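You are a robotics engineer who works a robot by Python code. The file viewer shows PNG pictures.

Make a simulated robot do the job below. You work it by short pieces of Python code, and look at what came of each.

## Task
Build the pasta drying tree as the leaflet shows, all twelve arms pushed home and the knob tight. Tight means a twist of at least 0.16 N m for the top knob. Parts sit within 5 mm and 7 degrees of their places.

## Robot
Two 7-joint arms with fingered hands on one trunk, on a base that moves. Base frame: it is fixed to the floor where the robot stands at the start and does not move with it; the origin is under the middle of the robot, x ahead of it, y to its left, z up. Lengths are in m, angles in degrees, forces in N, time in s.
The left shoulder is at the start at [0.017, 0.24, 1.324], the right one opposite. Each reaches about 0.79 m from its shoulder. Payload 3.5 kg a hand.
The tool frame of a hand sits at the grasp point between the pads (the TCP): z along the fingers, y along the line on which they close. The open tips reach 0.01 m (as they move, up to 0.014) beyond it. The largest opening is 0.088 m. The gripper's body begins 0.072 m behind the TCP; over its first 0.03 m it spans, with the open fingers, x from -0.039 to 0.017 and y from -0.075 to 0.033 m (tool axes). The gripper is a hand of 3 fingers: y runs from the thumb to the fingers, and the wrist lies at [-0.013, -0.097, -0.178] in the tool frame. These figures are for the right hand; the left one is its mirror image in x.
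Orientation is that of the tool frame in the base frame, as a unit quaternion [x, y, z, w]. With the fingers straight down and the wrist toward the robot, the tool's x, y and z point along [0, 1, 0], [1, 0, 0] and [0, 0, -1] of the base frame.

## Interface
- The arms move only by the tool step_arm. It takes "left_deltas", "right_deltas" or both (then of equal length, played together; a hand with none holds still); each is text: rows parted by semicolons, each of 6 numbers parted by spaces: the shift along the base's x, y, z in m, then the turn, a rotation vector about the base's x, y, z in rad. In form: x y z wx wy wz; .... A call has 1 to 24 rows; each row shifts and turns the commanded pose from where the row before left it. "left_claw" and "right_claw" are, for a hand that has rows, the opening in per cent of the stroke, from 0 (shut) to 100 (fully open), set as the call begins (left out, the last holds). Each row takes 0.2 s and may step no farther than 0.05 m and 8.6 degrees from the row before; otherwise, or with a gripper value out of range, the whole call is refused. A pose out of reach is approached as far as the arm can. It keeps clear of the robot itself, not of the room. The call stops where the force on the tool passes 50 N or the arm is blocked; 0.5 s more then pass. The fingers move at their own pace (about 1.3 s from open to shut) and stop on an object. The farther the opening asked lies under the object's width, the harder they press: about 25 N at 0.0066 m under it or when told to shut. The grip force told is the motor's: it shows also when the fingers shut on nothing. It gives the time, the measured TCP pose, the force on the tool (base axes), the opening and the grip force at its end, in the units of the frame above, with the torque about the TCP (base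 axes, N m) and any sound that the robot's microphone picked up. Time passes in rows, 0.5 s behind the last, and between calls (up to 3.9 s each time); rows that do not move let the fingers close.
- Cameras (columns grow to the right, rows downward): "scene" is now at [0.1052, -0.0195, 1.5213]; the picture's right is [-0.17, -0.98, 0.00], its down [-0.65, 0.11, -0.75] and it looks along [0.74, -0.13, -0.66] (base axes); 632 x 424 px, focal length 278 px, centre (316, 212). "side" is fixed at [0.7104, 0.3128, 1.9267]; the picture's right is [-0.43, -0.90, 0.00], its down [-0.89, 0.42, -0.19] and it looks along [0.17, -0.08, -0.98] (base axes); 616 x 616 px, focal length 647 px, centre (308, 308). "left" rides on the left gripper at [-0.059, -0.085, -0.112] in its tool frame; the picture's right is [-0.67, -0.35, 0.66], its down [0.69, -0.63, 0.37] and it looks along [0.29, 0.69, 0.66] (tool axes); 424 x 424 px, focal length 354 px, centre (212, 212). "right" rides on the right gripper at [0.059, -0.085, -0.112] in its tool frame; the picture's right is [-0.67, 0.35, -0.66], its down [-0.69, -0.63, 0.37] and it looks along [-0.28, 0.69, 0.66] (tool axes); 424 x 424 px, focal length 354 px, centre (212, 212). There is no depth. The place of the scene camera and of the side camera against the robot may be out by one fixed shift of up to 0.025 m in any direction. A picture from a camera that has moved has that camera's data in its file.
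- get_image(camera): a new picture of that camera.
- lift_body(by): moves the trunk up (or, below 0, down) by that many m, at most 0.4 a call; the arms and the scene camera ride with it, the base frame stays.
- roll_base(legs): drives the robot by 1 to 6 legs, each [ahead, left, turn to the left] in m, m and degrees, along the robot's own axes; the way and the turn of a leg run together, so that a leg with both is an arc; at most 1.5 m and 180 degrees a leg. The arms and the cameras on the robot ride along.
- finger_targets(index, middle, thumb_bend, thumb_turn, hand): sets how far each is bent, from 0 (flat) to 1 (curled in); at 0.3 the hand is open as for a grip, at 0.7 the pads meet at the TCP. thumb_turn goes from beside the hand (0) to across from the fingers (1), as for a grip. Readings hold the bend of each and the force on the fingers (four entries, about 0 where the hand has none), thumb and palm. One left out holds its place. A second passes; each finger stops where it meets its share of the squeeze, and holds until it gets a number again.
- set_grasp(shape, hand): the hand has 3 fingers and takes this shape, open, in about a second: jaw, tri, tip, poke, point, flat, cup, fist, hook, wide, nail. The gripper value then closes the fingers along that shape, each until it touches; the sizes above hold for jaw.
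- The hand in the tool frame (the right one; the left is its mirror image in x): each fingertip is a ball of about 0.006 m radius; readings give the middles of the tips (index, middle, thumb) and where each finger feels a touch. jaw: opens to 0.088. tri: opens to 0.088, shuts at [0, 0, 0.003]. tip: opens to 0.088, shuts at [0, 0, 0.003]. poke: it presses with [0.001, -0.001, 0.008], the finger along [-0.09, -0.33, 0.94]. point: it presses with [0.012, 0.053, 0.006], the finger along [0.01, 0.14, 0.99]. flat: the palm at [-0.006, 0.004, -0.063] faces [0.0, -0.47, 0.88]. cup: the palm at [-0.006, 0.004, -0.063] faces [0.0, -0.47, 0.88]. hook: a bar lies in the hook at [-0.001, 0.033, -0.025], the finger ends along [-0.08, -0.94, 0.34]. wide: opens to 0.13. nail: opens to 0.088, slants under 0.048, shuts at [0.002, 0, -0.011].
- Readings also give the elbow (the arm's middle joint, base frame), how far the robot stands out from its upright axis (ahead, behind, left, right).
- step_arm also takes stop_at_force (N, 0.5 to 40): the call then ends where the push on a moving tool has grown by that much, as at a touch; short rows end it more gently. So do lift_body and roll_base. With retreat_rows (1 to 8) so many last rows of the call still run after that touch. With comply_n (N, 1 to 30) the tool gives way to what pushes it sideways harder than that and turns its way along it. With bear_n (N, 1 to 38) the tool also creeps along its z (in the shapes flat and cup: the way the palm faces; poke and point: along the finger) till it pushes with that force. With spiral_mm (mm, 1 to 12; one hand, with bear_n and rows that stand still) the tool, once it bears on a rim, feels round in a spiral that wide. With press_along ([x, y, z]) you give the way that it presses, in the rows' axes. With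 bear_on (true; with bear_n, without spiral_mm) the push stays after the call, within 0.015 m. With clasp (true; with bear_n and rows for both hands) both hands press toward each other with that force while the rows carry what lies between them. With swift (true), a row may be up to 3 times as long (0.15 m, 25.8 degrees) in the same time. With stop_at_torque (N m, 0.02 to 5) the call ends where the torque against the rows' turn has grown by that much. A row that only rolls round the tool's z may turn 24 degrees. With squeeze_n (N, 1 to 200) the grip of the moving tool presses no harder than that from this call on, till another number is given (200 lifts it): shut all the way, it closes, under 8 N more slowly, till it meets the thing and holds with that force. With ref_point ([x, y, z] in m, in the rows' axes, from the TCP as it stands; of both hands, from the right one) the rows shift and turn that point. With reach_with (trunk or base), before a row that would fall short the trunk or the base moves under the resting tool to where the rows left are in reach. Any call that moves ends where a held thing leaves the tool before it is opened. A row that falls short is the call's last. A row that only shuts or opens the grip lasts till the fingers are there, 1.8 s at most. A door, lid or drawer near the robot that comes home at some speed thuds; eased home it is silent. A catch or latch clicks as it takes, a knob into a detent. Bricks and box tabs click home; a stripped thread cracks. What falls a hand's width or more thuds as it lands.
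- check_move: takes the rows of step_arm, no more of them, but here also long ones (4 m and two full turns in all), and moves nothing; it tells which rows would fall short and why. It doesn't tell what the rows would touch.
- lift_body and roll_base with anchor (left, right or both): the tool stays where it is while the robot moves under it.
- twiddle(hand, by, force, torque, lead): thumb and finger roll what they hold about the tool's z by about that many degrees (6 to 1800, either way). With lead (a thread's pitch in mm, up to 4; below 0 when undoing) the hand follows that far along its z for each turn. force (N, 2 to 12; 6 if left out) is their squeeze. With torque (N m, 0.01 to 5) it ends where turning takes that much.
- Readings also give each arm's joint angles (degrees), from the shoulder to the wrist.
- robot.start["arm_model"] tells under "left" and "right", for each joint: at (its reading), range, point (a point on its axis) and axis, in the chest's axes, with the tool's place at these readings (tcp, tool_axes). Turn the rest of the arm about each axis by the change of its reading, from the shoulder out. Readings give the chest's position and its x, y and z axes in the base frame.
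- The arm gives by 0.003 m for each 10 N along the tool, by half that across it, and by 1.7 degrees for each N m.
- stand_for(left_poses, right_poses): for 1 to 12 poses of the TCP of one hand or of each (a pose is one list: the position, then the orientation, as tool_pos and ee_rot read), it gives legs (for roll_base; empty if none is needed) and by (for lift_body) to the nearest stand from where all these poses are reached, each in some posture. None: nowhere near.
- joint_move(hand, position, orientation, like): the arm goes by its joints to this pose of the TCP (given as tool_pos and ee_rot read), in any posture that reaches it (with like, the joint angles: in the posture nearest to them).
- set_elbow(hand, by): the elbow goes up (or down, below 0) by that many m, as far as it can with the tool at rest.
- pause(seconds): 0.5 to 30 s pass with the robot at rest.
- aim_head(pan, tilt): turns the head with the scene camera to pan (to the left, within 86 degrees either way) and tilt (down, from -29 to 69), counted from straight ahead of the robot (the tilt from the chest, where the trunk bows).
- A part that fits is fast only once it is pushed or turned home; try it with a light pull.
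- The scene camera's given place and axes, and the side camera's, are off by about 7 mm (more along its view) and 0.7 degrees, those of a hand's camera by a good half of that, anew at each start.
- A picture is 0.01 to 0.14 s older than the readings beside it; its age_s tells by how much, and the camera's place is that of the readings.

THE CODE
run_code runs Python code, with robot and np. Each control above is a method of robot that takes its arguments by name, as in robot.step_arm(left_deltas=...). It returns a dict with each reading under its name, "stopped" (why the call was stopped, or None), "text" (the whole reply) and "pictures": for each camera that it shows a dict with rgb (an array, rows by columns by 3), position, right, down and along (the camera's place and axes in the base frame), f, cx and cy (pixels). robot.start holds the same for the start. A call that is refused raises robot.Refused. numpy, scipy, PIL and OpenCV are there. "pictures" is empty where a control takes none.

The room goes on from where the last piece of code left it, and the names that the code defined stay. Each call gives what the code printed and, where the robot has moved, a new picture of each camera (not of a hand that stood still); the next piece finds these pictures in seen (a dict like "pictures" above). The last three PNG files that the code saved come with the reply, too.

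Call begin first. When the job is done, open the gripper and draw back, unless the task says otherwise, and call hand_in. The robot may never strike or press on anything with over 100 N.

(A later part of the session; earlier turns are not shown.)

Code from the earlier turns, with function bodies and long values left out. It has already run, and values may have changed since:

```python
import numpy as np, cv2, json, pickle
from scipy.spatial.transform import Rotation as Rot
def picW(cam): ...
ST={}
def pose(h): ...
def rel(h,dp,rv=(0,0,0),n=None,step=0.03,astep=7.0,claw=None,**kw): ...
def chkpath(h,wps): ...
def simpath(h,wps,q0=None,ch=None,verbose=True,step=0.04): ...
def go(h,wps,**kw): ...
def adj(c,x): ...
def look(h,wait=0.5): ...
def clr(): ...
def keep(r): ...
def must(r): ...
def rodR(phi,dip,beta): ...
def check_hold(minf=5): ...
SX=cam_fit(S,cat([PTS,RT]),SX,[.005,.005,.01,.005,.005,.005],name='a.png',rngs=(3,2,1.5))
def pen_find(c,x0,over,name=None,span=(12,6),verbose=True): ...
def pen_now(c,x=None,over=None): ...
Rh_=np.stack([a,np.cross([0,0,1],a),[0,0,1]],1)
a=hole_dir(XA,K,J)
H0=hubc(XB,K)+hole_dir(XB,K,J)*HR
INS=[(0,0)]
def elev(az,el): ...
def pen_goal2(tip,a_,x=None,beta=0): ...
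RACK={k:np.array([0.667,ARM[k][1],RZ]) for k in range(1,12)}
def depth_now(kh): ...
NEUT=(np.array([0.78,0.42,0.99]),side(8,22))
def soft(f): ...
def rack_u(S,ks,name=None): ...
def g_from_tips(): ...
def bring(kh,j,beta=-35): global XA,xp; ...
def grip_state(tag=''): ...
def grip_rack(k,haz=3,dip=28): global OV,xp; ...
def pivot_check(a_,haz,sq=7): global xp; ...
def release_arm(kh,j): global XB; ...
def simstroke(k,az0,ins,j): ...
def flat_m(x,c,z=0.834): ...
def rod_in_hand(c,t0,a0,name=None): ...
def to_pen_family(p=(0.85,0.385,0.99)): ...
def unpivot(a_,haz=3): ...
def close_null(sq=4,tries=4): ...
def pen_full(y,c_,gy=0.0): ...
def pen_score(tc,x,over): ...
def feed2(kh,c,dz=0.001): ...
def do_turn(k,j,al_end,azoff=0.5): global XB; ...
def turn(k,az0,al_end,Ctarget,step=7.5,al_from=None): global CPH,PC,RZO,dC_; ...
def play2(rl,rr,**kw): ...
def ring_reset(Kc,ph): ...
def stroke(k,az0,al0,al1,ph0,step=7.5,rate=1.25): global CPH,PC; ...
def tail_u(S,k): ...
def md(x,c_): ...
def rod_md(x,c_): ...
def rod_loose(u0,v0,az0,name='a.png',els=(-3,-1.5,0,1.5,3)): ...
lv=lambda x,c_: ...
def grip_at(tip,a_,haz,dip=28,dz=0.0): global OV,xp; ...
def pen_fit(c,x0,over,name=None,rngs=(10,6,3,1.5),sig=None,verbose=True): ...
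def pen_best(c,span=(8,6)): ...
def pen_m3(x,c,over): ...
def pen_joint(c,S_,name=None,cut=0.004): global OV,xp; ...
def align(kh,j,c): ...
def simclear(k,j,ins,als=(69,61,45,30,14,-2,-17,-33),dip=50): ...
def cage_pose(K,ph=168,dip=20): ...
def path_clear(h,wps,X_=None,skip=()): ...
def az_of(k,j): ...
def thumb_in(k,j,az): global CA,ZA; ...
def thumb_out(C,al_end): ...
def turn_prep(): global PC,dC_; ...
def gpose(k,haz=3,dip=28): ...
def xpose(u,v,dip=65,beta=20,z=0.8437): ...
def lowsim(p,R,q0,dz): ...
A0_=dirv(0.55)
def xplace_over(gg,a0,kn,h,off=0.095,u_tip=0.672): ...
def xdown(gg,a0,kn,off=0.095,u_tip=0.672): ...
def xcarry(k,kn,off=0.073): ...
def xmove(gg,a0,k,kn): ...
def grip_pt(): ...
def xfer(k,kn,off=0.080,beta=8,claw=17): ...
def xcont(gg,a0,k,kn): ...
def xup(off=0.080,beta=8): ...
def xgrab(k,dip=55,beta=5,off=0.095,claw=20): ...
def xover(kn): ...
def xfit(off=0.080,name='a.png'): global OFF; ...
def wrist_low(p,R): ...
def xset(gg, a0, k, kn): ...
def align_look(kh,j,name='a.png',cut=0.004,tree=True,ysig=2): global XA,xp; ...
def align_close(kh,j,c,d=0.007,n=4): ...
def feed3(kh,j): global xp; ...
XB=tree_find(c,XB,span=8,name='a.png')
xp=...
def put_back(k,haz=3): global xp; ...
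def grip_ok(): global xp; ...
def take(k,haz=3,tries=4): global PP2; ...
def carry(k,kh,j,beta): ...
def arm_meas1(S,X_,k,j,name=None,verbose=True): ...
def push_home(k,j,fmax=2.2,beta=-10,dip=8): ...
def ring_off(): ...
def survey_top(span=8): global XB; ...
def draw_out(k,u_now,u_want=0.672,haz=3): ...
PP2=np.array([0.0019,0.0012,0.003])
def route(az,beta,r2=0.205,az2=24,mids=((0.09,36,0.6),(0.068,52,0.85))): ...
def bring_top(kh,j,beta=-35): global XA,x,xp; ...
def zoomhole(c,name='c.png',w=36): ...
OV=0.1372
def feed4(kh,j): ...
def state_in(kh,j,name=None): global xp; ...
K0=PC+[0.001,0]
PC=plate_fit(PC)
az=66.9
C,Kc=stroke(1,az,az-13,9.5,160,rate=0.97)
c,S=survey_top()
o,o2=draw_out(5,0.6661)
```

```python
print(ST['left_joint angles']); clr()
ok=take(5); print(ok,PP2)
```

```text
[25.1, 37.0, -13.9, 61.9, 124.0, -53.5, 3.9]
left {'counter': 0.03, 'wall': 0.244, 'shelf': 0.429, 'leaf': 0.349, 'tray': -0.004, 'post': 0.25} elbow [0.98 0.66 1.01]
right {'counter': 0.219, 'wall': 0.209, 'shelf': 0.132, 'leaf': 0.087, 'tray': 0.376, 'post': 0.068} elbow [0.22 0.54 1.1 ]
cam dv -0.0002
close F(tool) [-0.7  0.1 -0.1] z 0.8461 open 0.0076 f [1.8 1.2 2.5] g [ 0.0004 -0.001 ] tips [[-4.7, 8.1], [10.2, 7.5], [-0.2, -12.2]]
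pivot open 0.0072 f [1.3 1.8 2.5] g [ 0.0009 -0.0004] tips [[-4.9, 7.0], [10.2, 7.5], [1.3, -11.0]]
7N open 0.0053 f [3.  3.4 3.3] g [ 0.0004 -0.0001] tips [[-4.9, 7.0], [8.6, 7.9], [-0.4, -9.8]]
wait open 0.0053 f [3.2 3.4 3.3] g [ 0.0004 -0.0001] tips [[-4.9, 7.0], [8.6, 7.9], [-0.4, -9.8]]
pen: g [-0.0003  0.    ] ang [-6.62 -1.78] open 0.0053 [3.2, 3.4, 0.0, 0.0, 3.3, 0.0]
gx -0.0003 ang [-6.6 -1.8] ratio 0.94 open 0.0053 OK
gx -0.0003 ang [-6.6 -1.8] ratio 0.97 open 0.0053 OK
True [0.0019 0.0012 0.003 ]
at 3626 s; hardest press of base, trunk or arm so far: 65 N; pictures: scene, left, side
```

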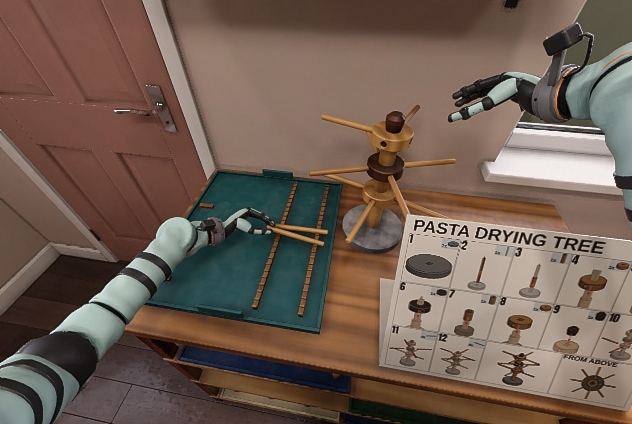

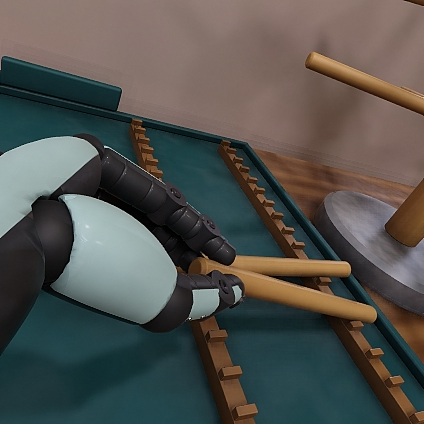

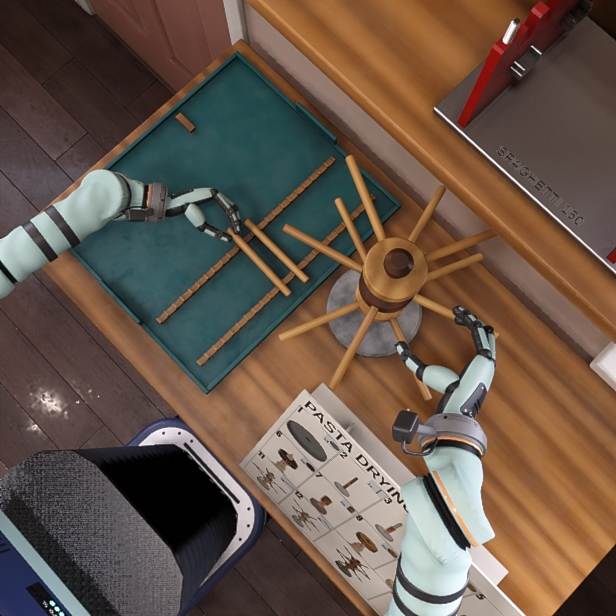

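```python
def lift_out(k):
    global xp
    must(rel('left',A0_*0.003+[0,0,0.014],n=4)); keep(robot.pause(seconds=1.5)); f,g=grip_state('lift'); check_hold(3)
    grip_ok(); assert f[1]>0.9 and f[0]>1.5 and -0.0027<xp[0]<0.0016 and np.degrees(xp[2])>-12
    RACK.pop(k,None)
    c=look('left'); xp=pen_find(c,xp,OV,None,span=(8,4)); x=xp.copy(); x[2]=0; x[3]=0; t,_,_=pen_now(c)
    w1=[pen_goal2([0.72,max(t[1],0.32),0.895],elev(12,18),x=x)]
    if t[1]<0.3: w1=[pen_goal2([0.70,t[1]+0.02,0.885],elev(8,18),x=x)]+w1
    must(go('left',w1,step=0.015,astep=4,stop_at_force=4)); check_hold(3)
    if ST['left_elbow'][2]<1.07: keep(robot.set_elbow(hand='left',by=float(1.09-ST['left_elbow'][2])))
    print(ST['left_joint angles']); grip_state('out')
lift_out(5)
c,t,a_=bring_top(2,3,-35); grip_state('there')
```

```text
lift open 0.0053 f [2.7 3.5 3.5] g [ 0.0004 -0.0001] tips [[-4.9, 7.0], [8.6, 7.9], [-0.4, -9.8]]
gx 0.0002 ang [-2.6 -2.4] ratio 0.77 open 0.0053 OK
pen: g [0.0001 0.    ] ang [-2.58 -2.43] open 0.0053 [2.7, 3.5, 0.0, 0.1, 3.4, 0.0]
[11.8, 63.8, -31.2, 96.3, 163.6, -18.2, -20.0]
out open 0.0053 f [2.2 3.2 3.7] g [ 0.0005 -0.    ] tips [[-4.9, 7.0], [8.9, 8.0], [-0.4, -9.8]]
[11.8, 84.1, -20.9, 116.7, 146.6, 4.1, 27.8]
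pen: g [-0.0001  0.    ] ang [ 3.32 -2.51] open 0.0055 [2.2, 4.3, 0.0, 0.0, 4.8, 0.0]
[73.8, 38.1, -78.7, 135.7, 118.6, 156.1, -27.5]
left {'counter': 0.244, 'wall': 0.39, 'shelf': 0.323, 'leaf': 0.099, 'tray': 0.21, 'post': 0.137} elbow [0.91 0.5  1.17]
right {'counter': 0.218, 'wall': 0.209, 'shelf': 0.133, 'leaf': 0.086, 'tray': 0.375, 'post': 0.068} elbow [0.21 0.54 1.1 ]
tree [   0.5535    0.1897   -0.0021    0.0027   -0.0051 -563.1097]
pen [0.0003 0.    ] [ 7.05 -1.78] OV 0.1384 | tip [ 0.0324  0.0137 -0.0113] axis [ 0.987 -0.137  0.085] [2.1, 4.9, 0.0, 0.0, 5.4, 0.1]
there open 0.0053 f [2.1 4.9 5.4] g [ 0.0023 -0.0001] tips [[-4.1, 6.1], [9.0, 9.2], [-0.3, -9.4]]
at 3655 s; hardest press of base, trunk or arm so far: 65 N; pictures: scene, left, side, a.png, b.png
```

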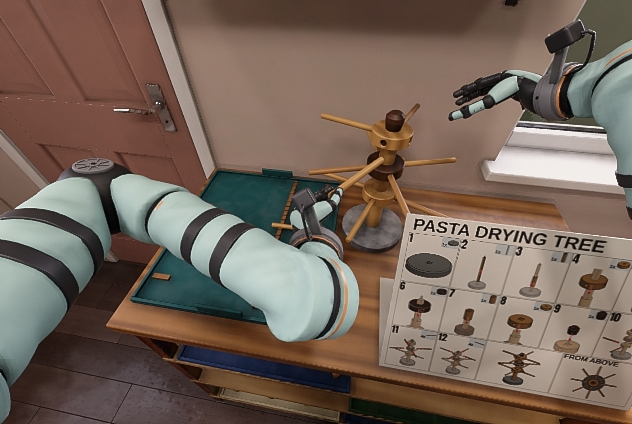

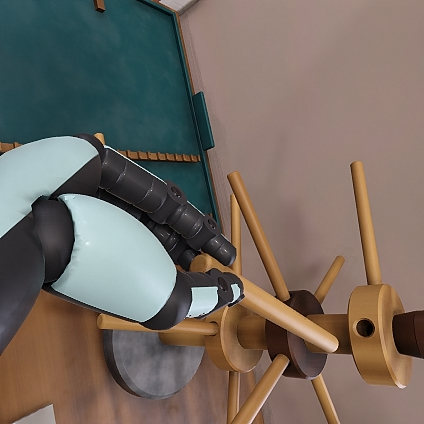

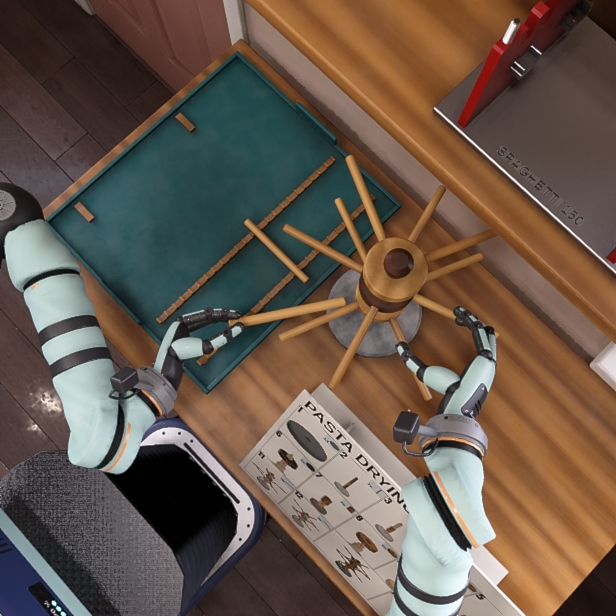

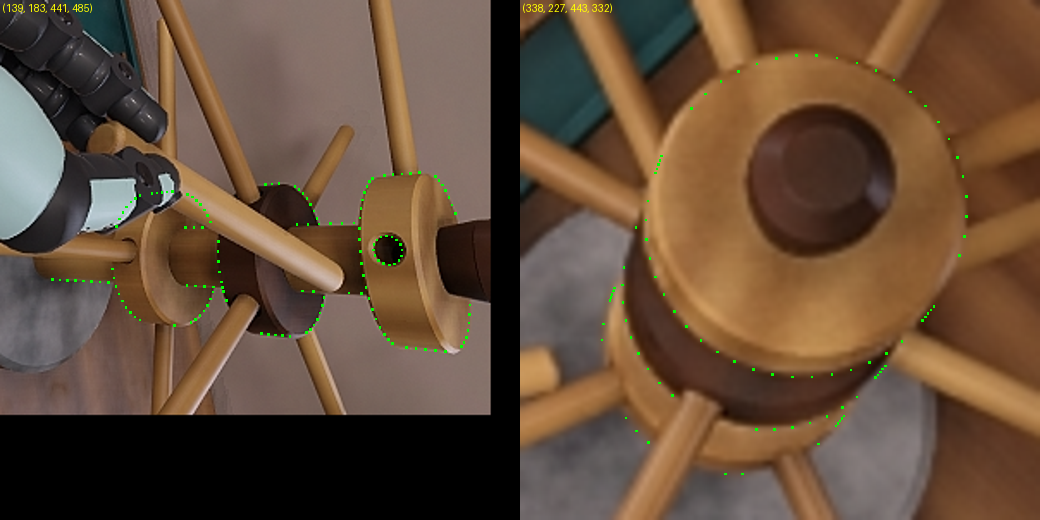

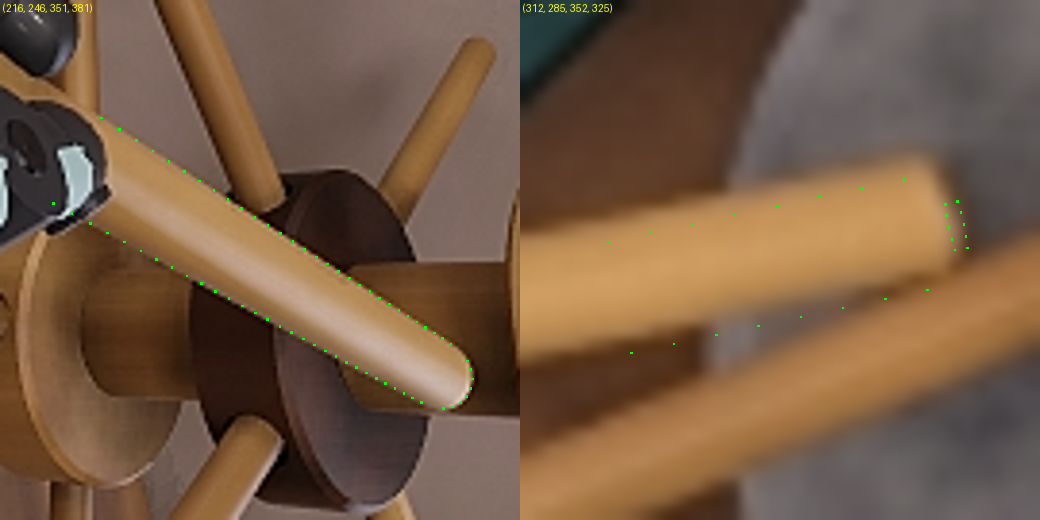

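```python
p,R=pose('left'); t,a0,g=pen_now(c); Rd=Rot.from_rotvec(np.cross(a0,a)).as_matrix()
w=[(H0+a*d+Rd@(p-t),Rd@R) for d in (0.016,-0.04)]
print(chkpath('left',w)[:200]); simpath('left',w)
c=align(2,3,c); c=align_close(2,3,c,d=0.008,n=2); OVg=OV; xpg=xp.copy()
t,a_,g=pen_now(c)
must(rel('left',H0+a*0.003+[0,0,0.0003]-t,n=4,stop_at_force=2)); keep(robot.pause(seconds=0.7))
c=look('left'); xp=pen_best(c,span=(3,3)); t,a_,g=pen_now(c); print(Rh_.T@(t-H0)); zoomhole(c,w=24); print(ST['left_joint angles']); clr()
```

```text
every row is in reach
left fingertips at the last pose, as now bent (base frame): [[0.877, 0.272, 1.114], [0.872, 0.271, 1.101], [0.862, 0.273, 1.118]]
   [0.632 0.37  1.112] [ 95.  31. -98. 127. 130. 161.  -3.] err 0.000 0.1 {'counter': 0.237, 'wall': 0.38, 'shelf': 0.265, 'leaf': 0.082, 'tray': 0.203, 'post': 0.123} elbow [0.85 0.48 1.26]
   [0.61  0.318 1.112] [ 86.  30. -88. 115. 136. 144.  -3.] err 0.000 0.0 {'counter': 0.237, 'wall': 0.328, 'shelf': 0.286, 'leaf': 0.061, 'tray': 0.203, 'post': 0.069} elbow [0.86 0.48 1.21]
tree [   0.5539    0.1898   -0.0022    0.0014   -0.005  -563.1098]
pen [0.0005 0.    ] [ 7.12 -4.49] OV 0.1378 | tip [0.0178 0.0042 0.0039] axis [ 0.999 -0.034 -0.025] [2.1, 4.5, 0.0, 0.0, 5.1, 0.0]
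tree [   0.5531    0.1905   -0.0014    0.0025   -0.0056 -563.1105]
pen [0.0004 0.    ] [ 7.26 -4.55] OV 0.1378 | tip [ 0.0105  0.0014 -0.0005] axis [ 1.    -0.005 -0.   ] [2.0, 4.5, 0.1, 0.0, 5.1, 0.0]
tree [   0.5529    0.1902   -0.0012    0.0019   -0.0077 -563.1113]
pen [0. 0.] [ 7.26 -0.69] OV 0.1432 | tip [ 0.0063 -0.0078 -0.0048] axis [0.997 0.06  0.039] [2.4, 4.7, 0.0, 0.0, 5.0, 0.1]
tree [   0.5533    0.1902   -0.0014    0.0028   -0.0053 -563.1121]
pen [0.0003 0.    ] [ 6.91 -0.99] OV 0.1378 | tip [0.0164 0.0001 0.0009] axis [ 1.    -0.003 -0.009] [2.0, 5.0, 0.0, 0.0, 5.2, 0.0]
tree [   0.5536    0.1901   -0.0006    0.0002   -0.0023 -563.1124]
pen [0.0003 0.    ] [ 6.93 -0.98] OV 0.1380 | tip [ 0.0069 -0.001  -0.0008] axis [ 1.    -0.001  0.003] [2.0, 5.3, 0.0, 0.1, 5.5, 0.0]
tree [   0.5537    0.1902   -0.0017    0.0029   -0.0056 -563.1131]
pen [0.0007 0.    ] [ 7.71 -3.79] OV 0.1381 | tip [0.0083 0.0074 0.0028] axis [ 0.998 -0.05  -0.024] [1.6, 4.8, 0.1, 0.0, 5.4, 0.1]
[0.0027 0.0014 0.0018]
[331.4106 350.614 ] [366.1397 281.5519]
[92.7, 33.2, -95.6, 126.4, 132.1, 155.1, -1.9]
left {'counter': 0.237, 'wall': 0.367, 'shelf': 0.271, 'leaf': 0.082, 'tray': 0.203, 'post': 0.113} elbow [0.87 0.48 1.25]
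right {'counter': 0.217, 'wall': 0.21, 'shelf': 0.132, 'leaf': 0.085, 'tray': 0.377, 'post': 0.07} elbow [0.22 0.54 1.1 ]
at 3671 s; hardest press of base, trunk or arm so far: 65 N; pictures: scene, left, side, a.png, b.png, c.png
```

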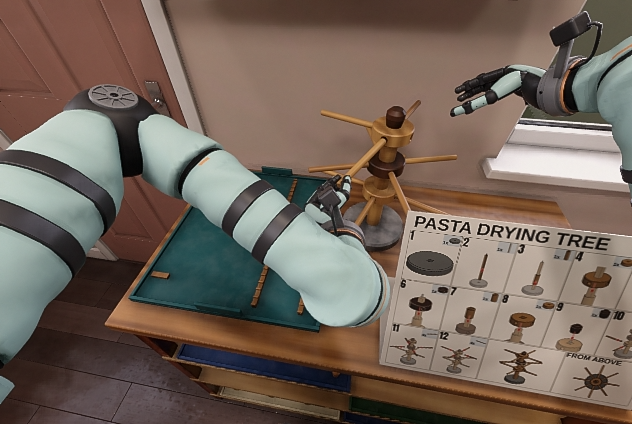

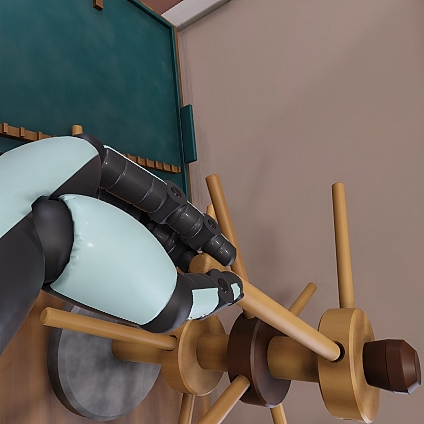

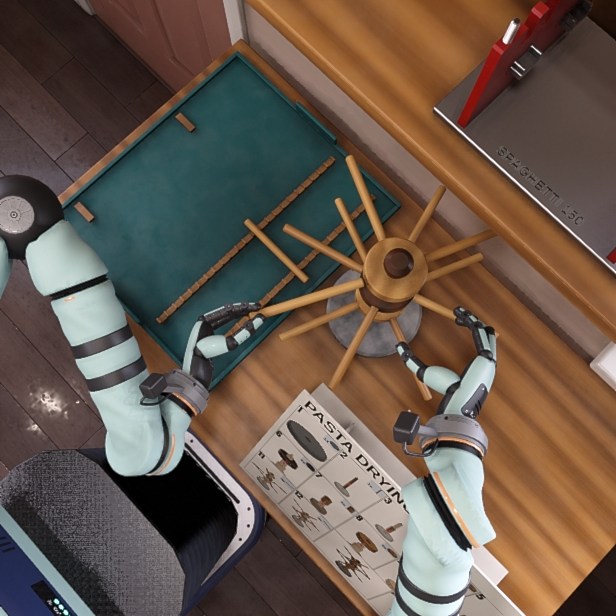

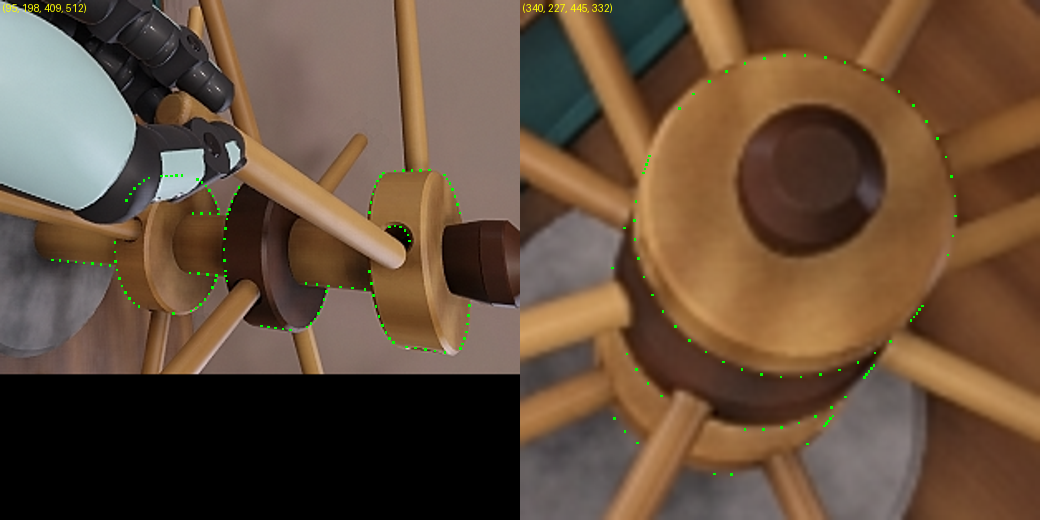

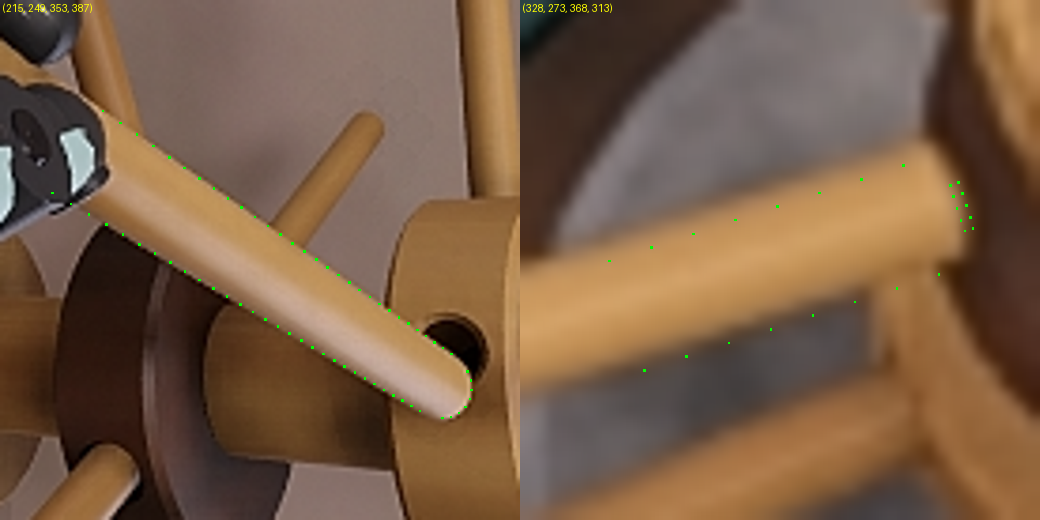

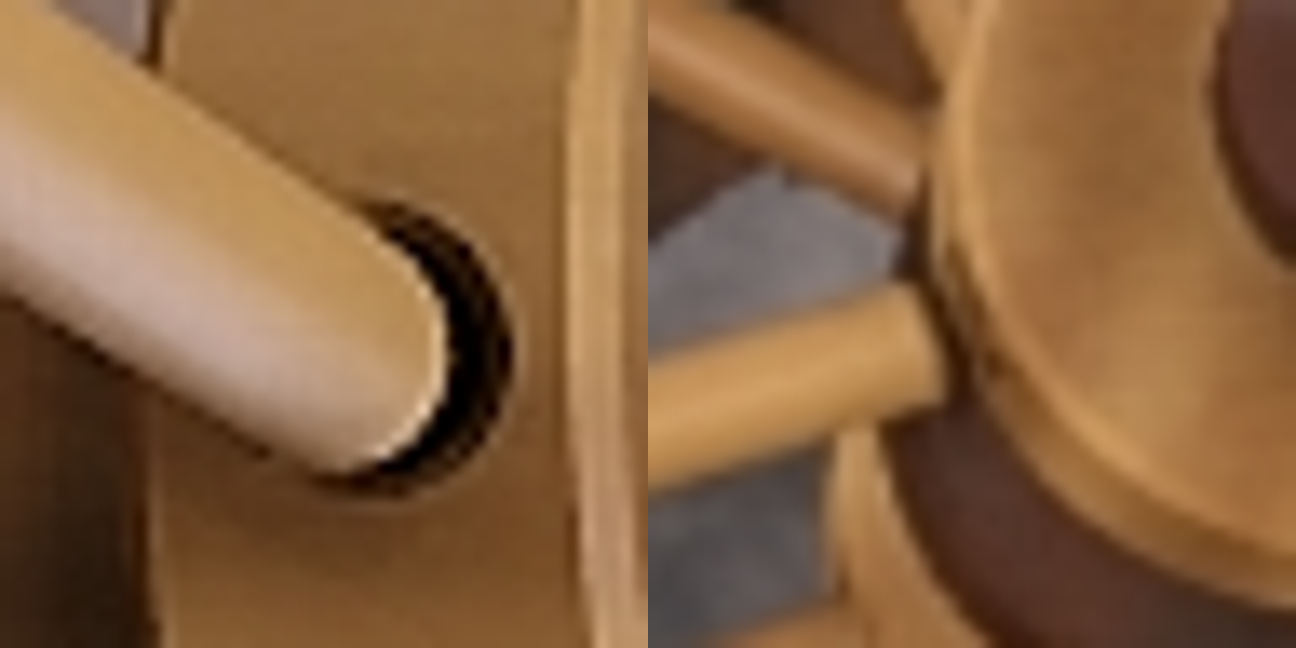

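```python
must(rel('left',Rh_@np.array([-0.001,-0.0007,0.0]),n=2,stop_at_force=1.8))
r=rel('left',-a*0.009,n=6,stop_at_force=1.8); dep,sh,c=depth_now(2); zoomhole(c,w=24)
t,a_,g=pen_now(c); print('grip off axis',(Rh_.T@(g-H0)*1000).round(1))
```

```text
depth 7.1 hub shift [0.4 0.7 1.1] F [-0.9 -0.6  0.4] [1.6, 4.8, 0.0, 0.1, 5.2, 0.1]
[326.458 351.261] [366.1397 281.5519]
grip off axis [131.2  -7.8  -1.3]
at 3673 s; hardest press of base, trunk or arm so far: 65 N; pictures: scene, left, side, c.png
```

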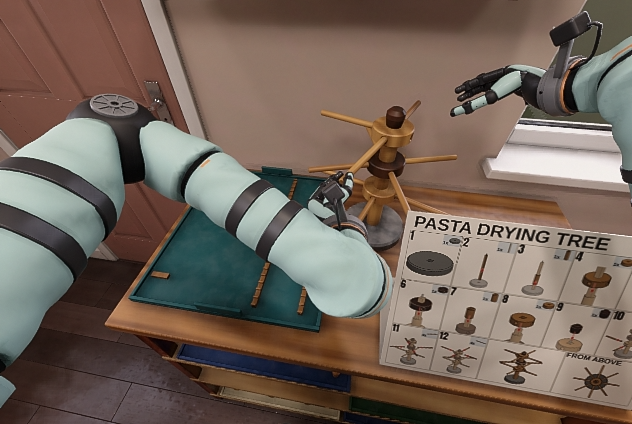

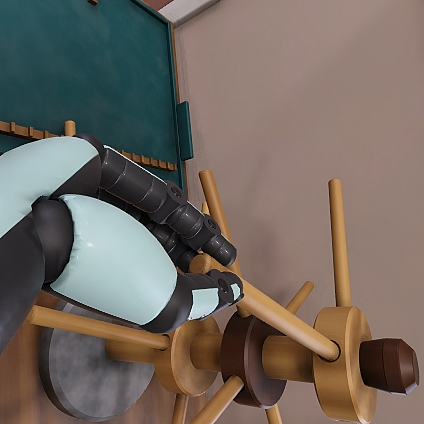

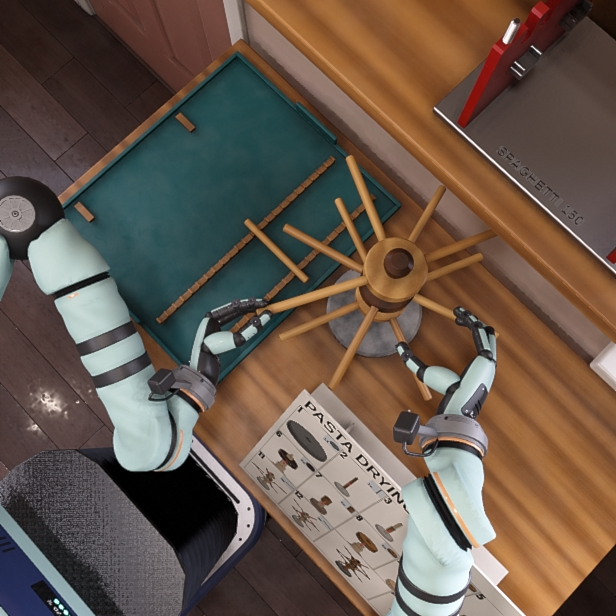

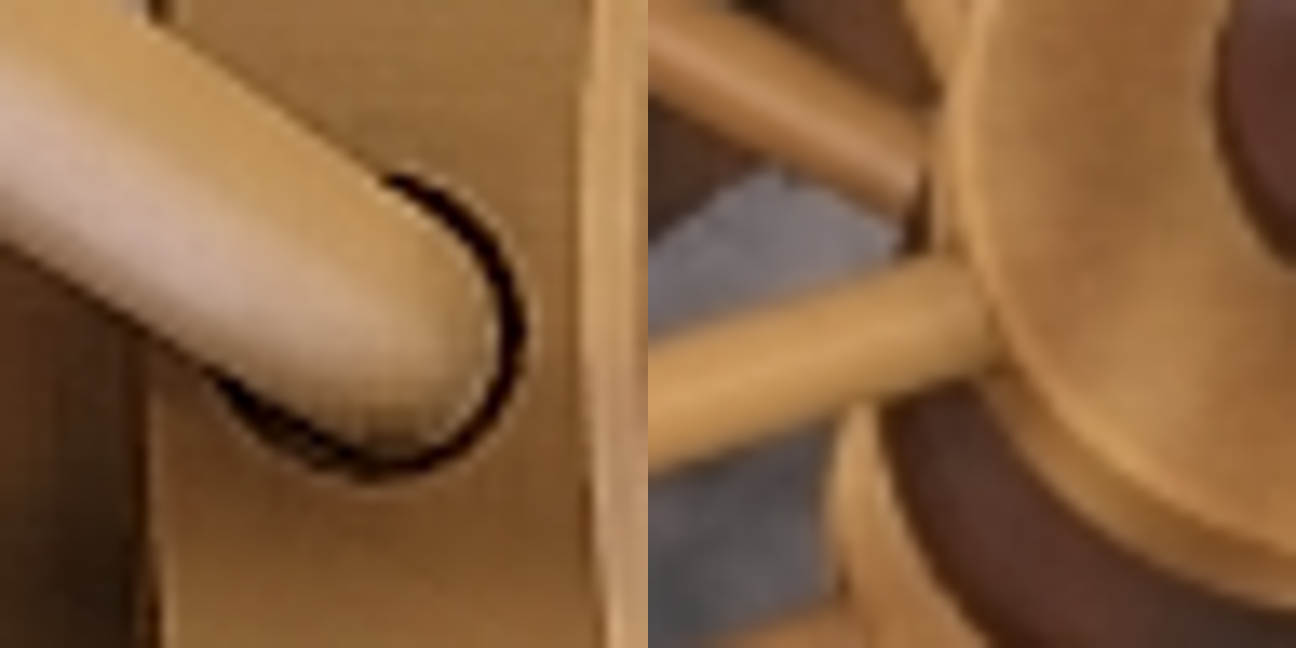

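```python
must(rel('left',Rh_@np.array([-0.003,0.0075,0.002]),n=6,stop_at_force=2)); dep,sh,c=depth_now(2)
r=rel('left',-a*0.014+[0,0,0.001],n=8,stop_at_force=1.8); dep,sh,c=depth_now(2)
for i in range(4):
    if sh[0]<-0.0075: break
    r=rel('left',-a*0.004+[0,0,0.0015],n=4,stop_at_force=2); dep,sh,c=depth_now(2)
    if r['stopped']: break
grip_state(); clr()
```

```text
depth 10.2 hub shift [0.2 0.7 0.9] F [-0.7 -0.5  0.5] [1.7, 4.7, 0.0, 0.0, 5.2, 0.0]
depth 23.2 hub shift [-1.1  1.2  0.4] F [-0.3 -0.2 -0.7] [1.6, 4.8, 0.0, 0.0, 5.0, 0.0]
depth 24.2 hub shift [-3.4  1.3  2. ] F [ 0.7 -0.8 -0.5] [1.7, 4.9, 0.0, 0.1, 5.1, 0.0]
depth 24.4 hub shift [-7.5  2.1  1.1] F [ 0.1  0.  -0.6] [1.8, 5.1, 0.0, 0.0, 5.2, 0.1]
 open 0.0065 f [1.8 5.1 5.2] g [ 0.0024 -0.0001] tips [[-4.1, 6.1], [10.5, 8.5], [-0.5, -9.4]]
left {'counter': 0.243, 'wall': 0.338, 'shelf': 0.279, 'leaf': 0.072, 'tray': 0.209, 'post': 0.078} elbow [0.86 0.48 1.23]
right {'counter': 0.217, 'wall': 0.21, 'shelf': 0.132, 'leaf': 0.085, 'tray': 0.376, 'post': 0.07} elbow [0.22 0.54 1.1 ]
at 3681 s; hardest press of base, trunk or arm so far: 65 N; pictures: scene, left, side
```

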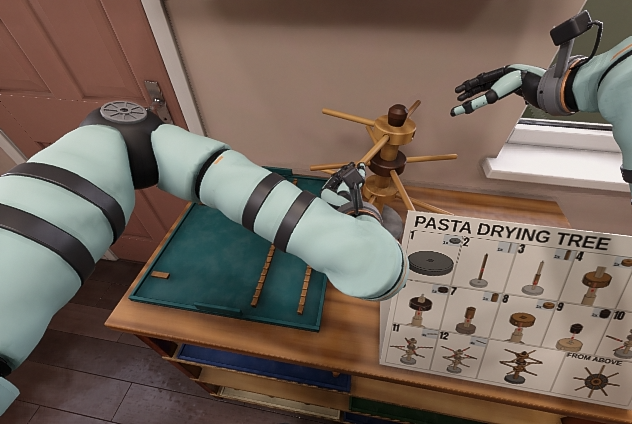

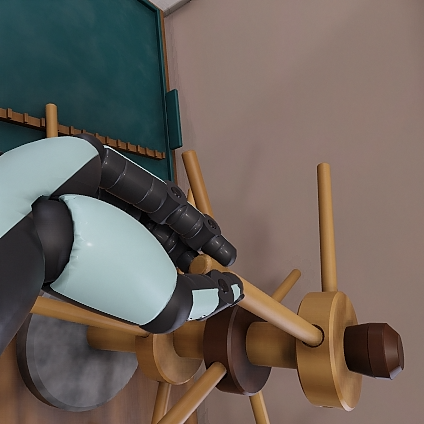

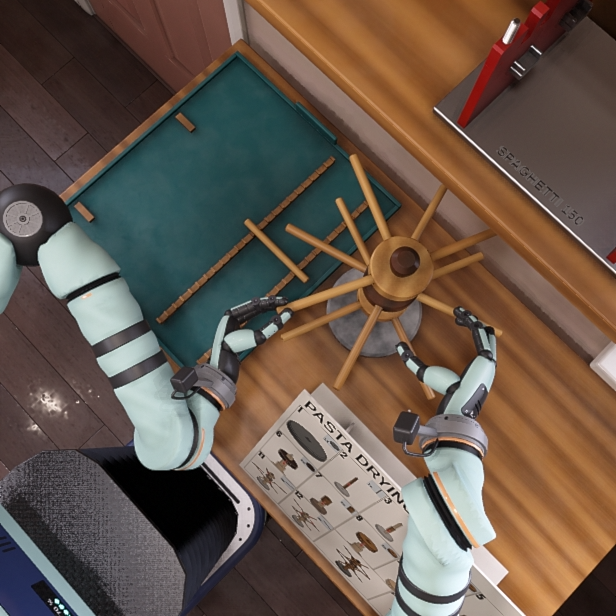

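```python
must(rel('left',a*(-sh[0]-0.002)+[0,0,-0.005],n=8)); dep,sh,c=depth_now(2)
c,S,x=release_arm(2,3); XB[3:5]=0
print(arm_meas1(S,XB,2,3,'b.png')); clr(); print(INS)
```

```text
depth 24.8 hub shift [-0.8  0.9  0.9] F [ 0.6  0.5 -0.3] [1.8, 4.7, 0.0, 0.0, 5.1, 0.0]
tree [   0.5533    0.1897   -0.0021    0.006    -0.0002 -563.1131]
arm 2 3 az-hole -0.4 el -2.2 r 0.1650
arm 2 3 az 66.3 az-hole -0.6 r 0.1652
[ 1.157  -0.04    0.1652]
left {'counter': 0.258, 'wall': 0.366, 'shelf': 0.274, 'leaf': 0.116, 'tray': 0.224, 'post': 0.124} elbow [0.9  0.49 1.25]
right {'counter': 0.217, 'wall': 0.21, 'shelf': 0.132, 'leaf': 0.085, 'tray': 0.376, 'post': 0.07} elbow [0.22 0.54 1.1 ]
[(0, 0), (0, 1), (0, 2), (0, 3), (1, 3), (1, 0), (1, 1), (1, 2), (2, 1), (2, 2), (2, 3)]
at 3689 s; hardest press of base, trunk or arm so far: 65 N; pictures: scene, left, side, a.png, b.png
```

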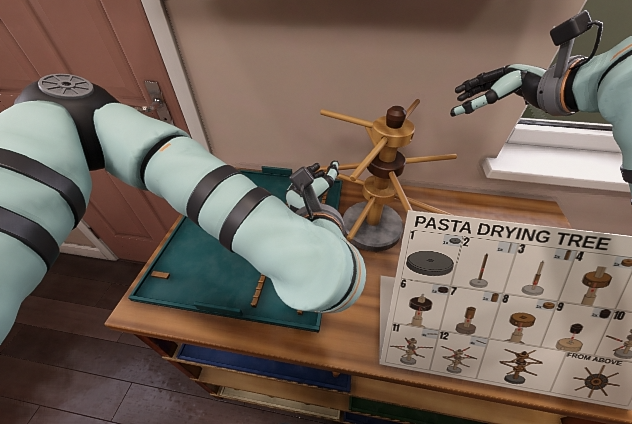

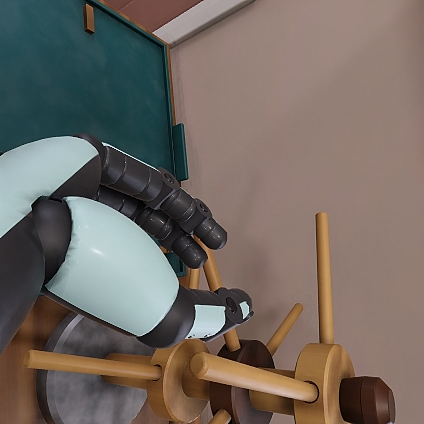

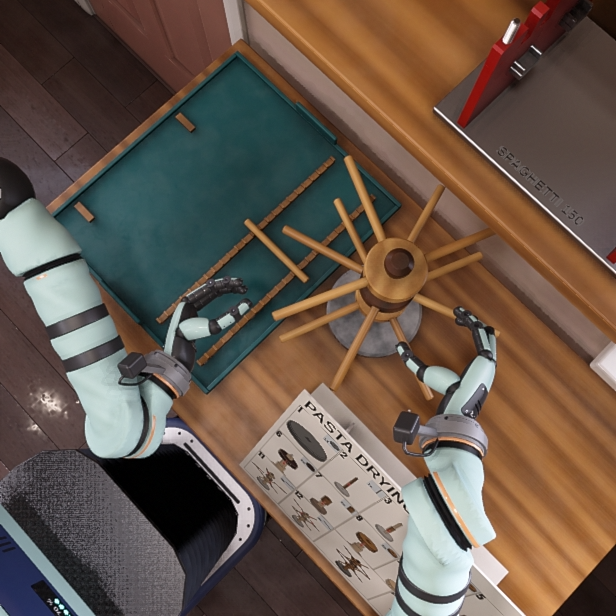

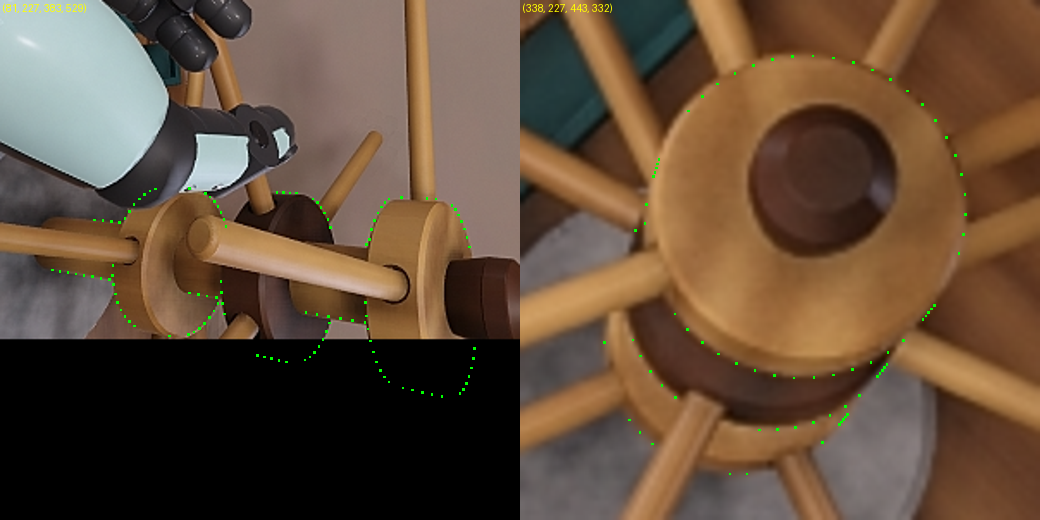

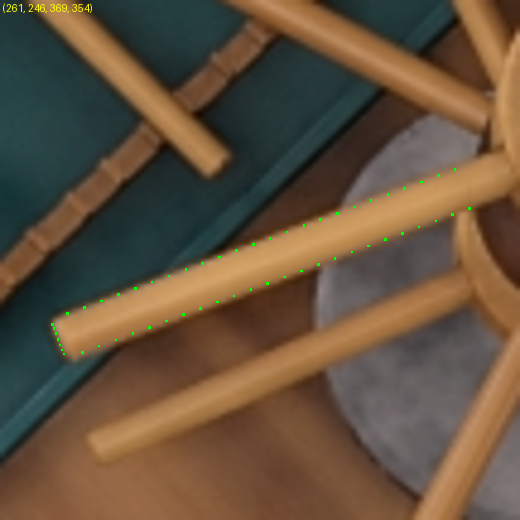

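```python
x=push_home(0,3,fmax=2.0,beta=-35); clr(); print(ST['left_joint angles'])
```

```text
arm 0 3 az 69.5 az-hole 2.6 r 0.1651
(0.033, (0, np.float64(0.23), 0.012)) every row is in reach
left fin
[(2.5, 0.2), (0.1, 1.3), (-0.2, 1.7), (-3.1, 2.6)]
arm 0 3 az 69.3 az-hole 2.4 r 0.1644
left {'counter': 0.098, 'wall': 0.416, 'shelf': 0.346, 'leaf': 0.069, 'tray': 0.064, 'post': 0.157} elbow [0.88 0.5  1.14]
right {'counter': 0.217, 'wall': 0.209, 'shelf': 0.132, 'leaf': 0.085, 'tray': 0.376, 'post': 0.069} elbow [0.22 0.54 1.1 ]
[73.7, 29.2, -103.8, 123.5, 127.9, 143.2, 3.4]
at 3707 s; hardest press of base, trunk or arm so far: 65 N; pictures: scene, left, side
```

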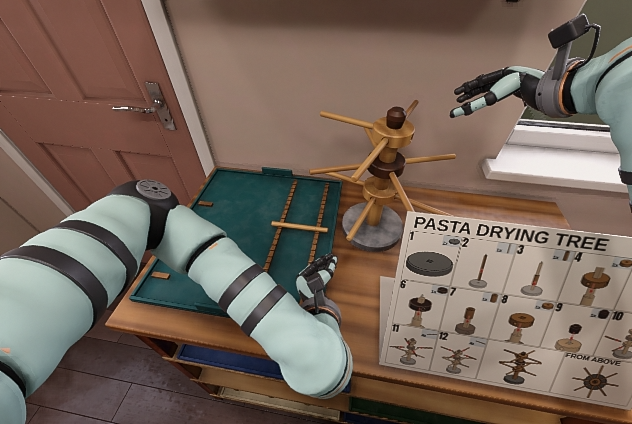

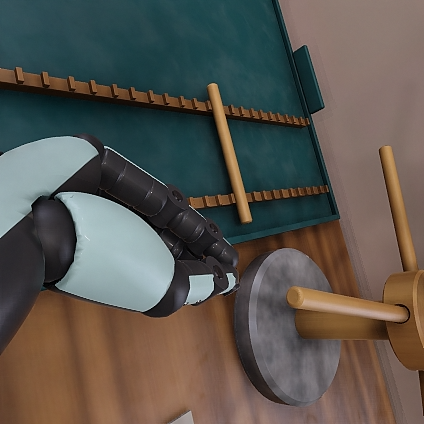

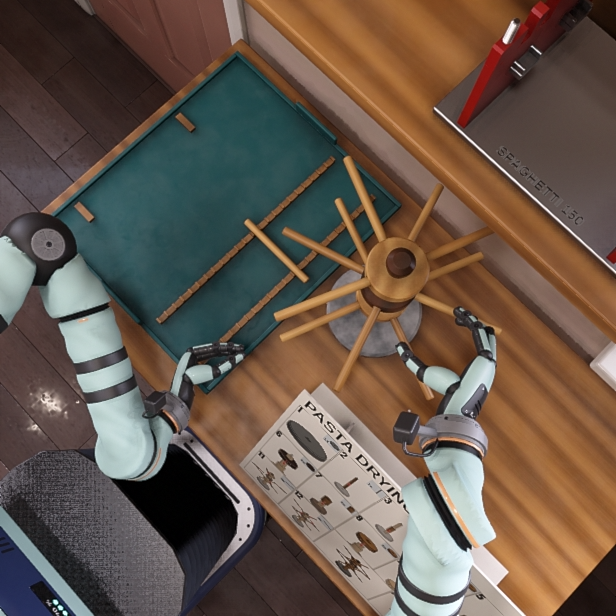

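```python
w=[(np.array([0.74,0.38,1.0]),rodR(40,10,-20))]; print(chkpath('left',w)[:200],path_clear('left',w)); simpath('left',w)
must(go('left',w,stop_at_force=3))
x=push_home(1,3,fmax=1.8,beta=-10); clr(); print(ST['left_joint angles'])
```

```text
every row is in reach
left fingertips at the last pose, as now bent (base frame): [[0.977, 0.367, 1.002], [0.972, 0.373, 0.99], [0.97, 0.373, 1.001]] (0.066, (0, np.float64(0.12), 0.016))
   [0.74 0.38 1.  ] [  81.   67. -119.  133.  129.   80.   22.] err 0.000 0.0 {'counter': 0.121, 'wall': 0.368, 'shelf': 0.34, 'leaf': 0.125, 'tray': 0.087, 'post': 0.17} elbow [1.04 0.57 1.24]
arm 1 3 az 17.3 az-hole -4.6 r 0.1647
(0.095, (1, np.float64(1.0), 0.016)) every row is in reach
left fin
[(1.7, -0.1), (-0.2, 0.0), (-0.5, 0.4), (-3.2, 0.8), (-6.0, 1.0), (-7.1, -0.0), (-10.0, 0.1), (-11.9, 0.1), (-13.3, -0.0), (-16.2, 0.1)]
arm 1 3 az 17.8 az-hole -4.1 r 0.1633
left {'counter': 0.188, 'wall': 0.23, 'shelf': 0.287, 'leaf': 0.233, 'tray': 0.154, 'post': 0.162} elbow [1.04 0.58 1.24]
right {'counter': 0.219, 'wall': 0.209, 'shelf': 0.132, 'leaf': 0.087, 'tray': 0.376, 'post': 0.069} elbow [0.22 0.54 1.1 ]
[76.2, 70.1, -101.2, 99.5, 100.9, 28.3, 68.9]
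at 3735 s; hardest press of base, trunk or arm so far: 65 N; pictures: scene, left, side
```

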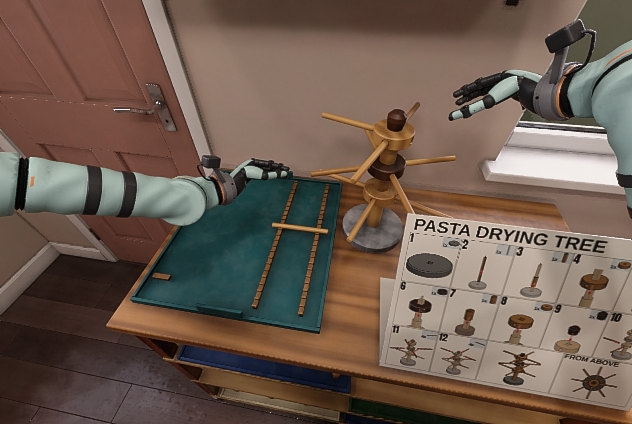

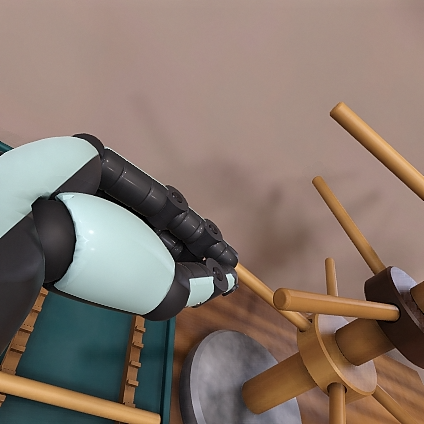

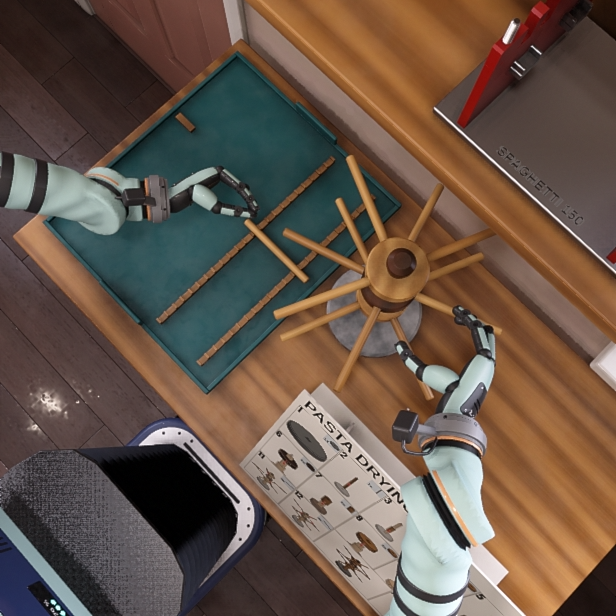

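```python
must(rel('left',[0.02,0.03,0.0],n=2,claw=21,squeeze_n=200,stop_at_force=3))
print(path_clear('left',[(np.r_[NEUT[0][:2],pose('left')[0][2]],NEUT[1]),NEUT]))
turn_prep()
if ST['right_elbow'][2]<1.14: keep(robot.set_elbow(hand='right',by=float(1.17-ST['right_elbow'][2])))
clr(); XB[:2]=(PC+K0)/2
S=adj(picW('side'),SX); S['far']=True; S.pop('mask',None); x=arm_meas1(S,XB,1,3); arm_meas1(S,XB,2,3)
```

```text
(0.076, (0, np.float64(0.1), 0.016))
[  69.2   87.1 -109.9  125.    91.    35.4   41.1] -> [25.6, 73.9, -43.1, 126.4, 48.3, -29.8, 100.1]
plate [0.5522 0.1904] [-0.0032  0.0056]
knob [-0.0016 -0.0015  0.0029]
cage 0.0151 [0.0, 0.1, 0.0, 0.0, 0.0, 0.0]
left {'counter': 0.145, 'wall': 0.376, 'shelf': 0.391, 'leaf': 0.217, 'tray': 0.111, 'post': 0.186} elbow [1.1  0.7  1.14]
right {'counter': 0.284, 'wall': 0.159, 'shelf': 0.157, 'leaf': 0.055, 'tray': 0.288, 'post': -0.002} elbow [0.22 0.51 1.17]
arm 1 3 az 17.7 az-hole -4.1 r 0.1649
arm 2 3 az 65.6 az-hole -1.3 r 0.1640
at 3759 s; hardest press of base, trunk or arm so far: 65 N; pictures: scene, right, left, side, c.png
```

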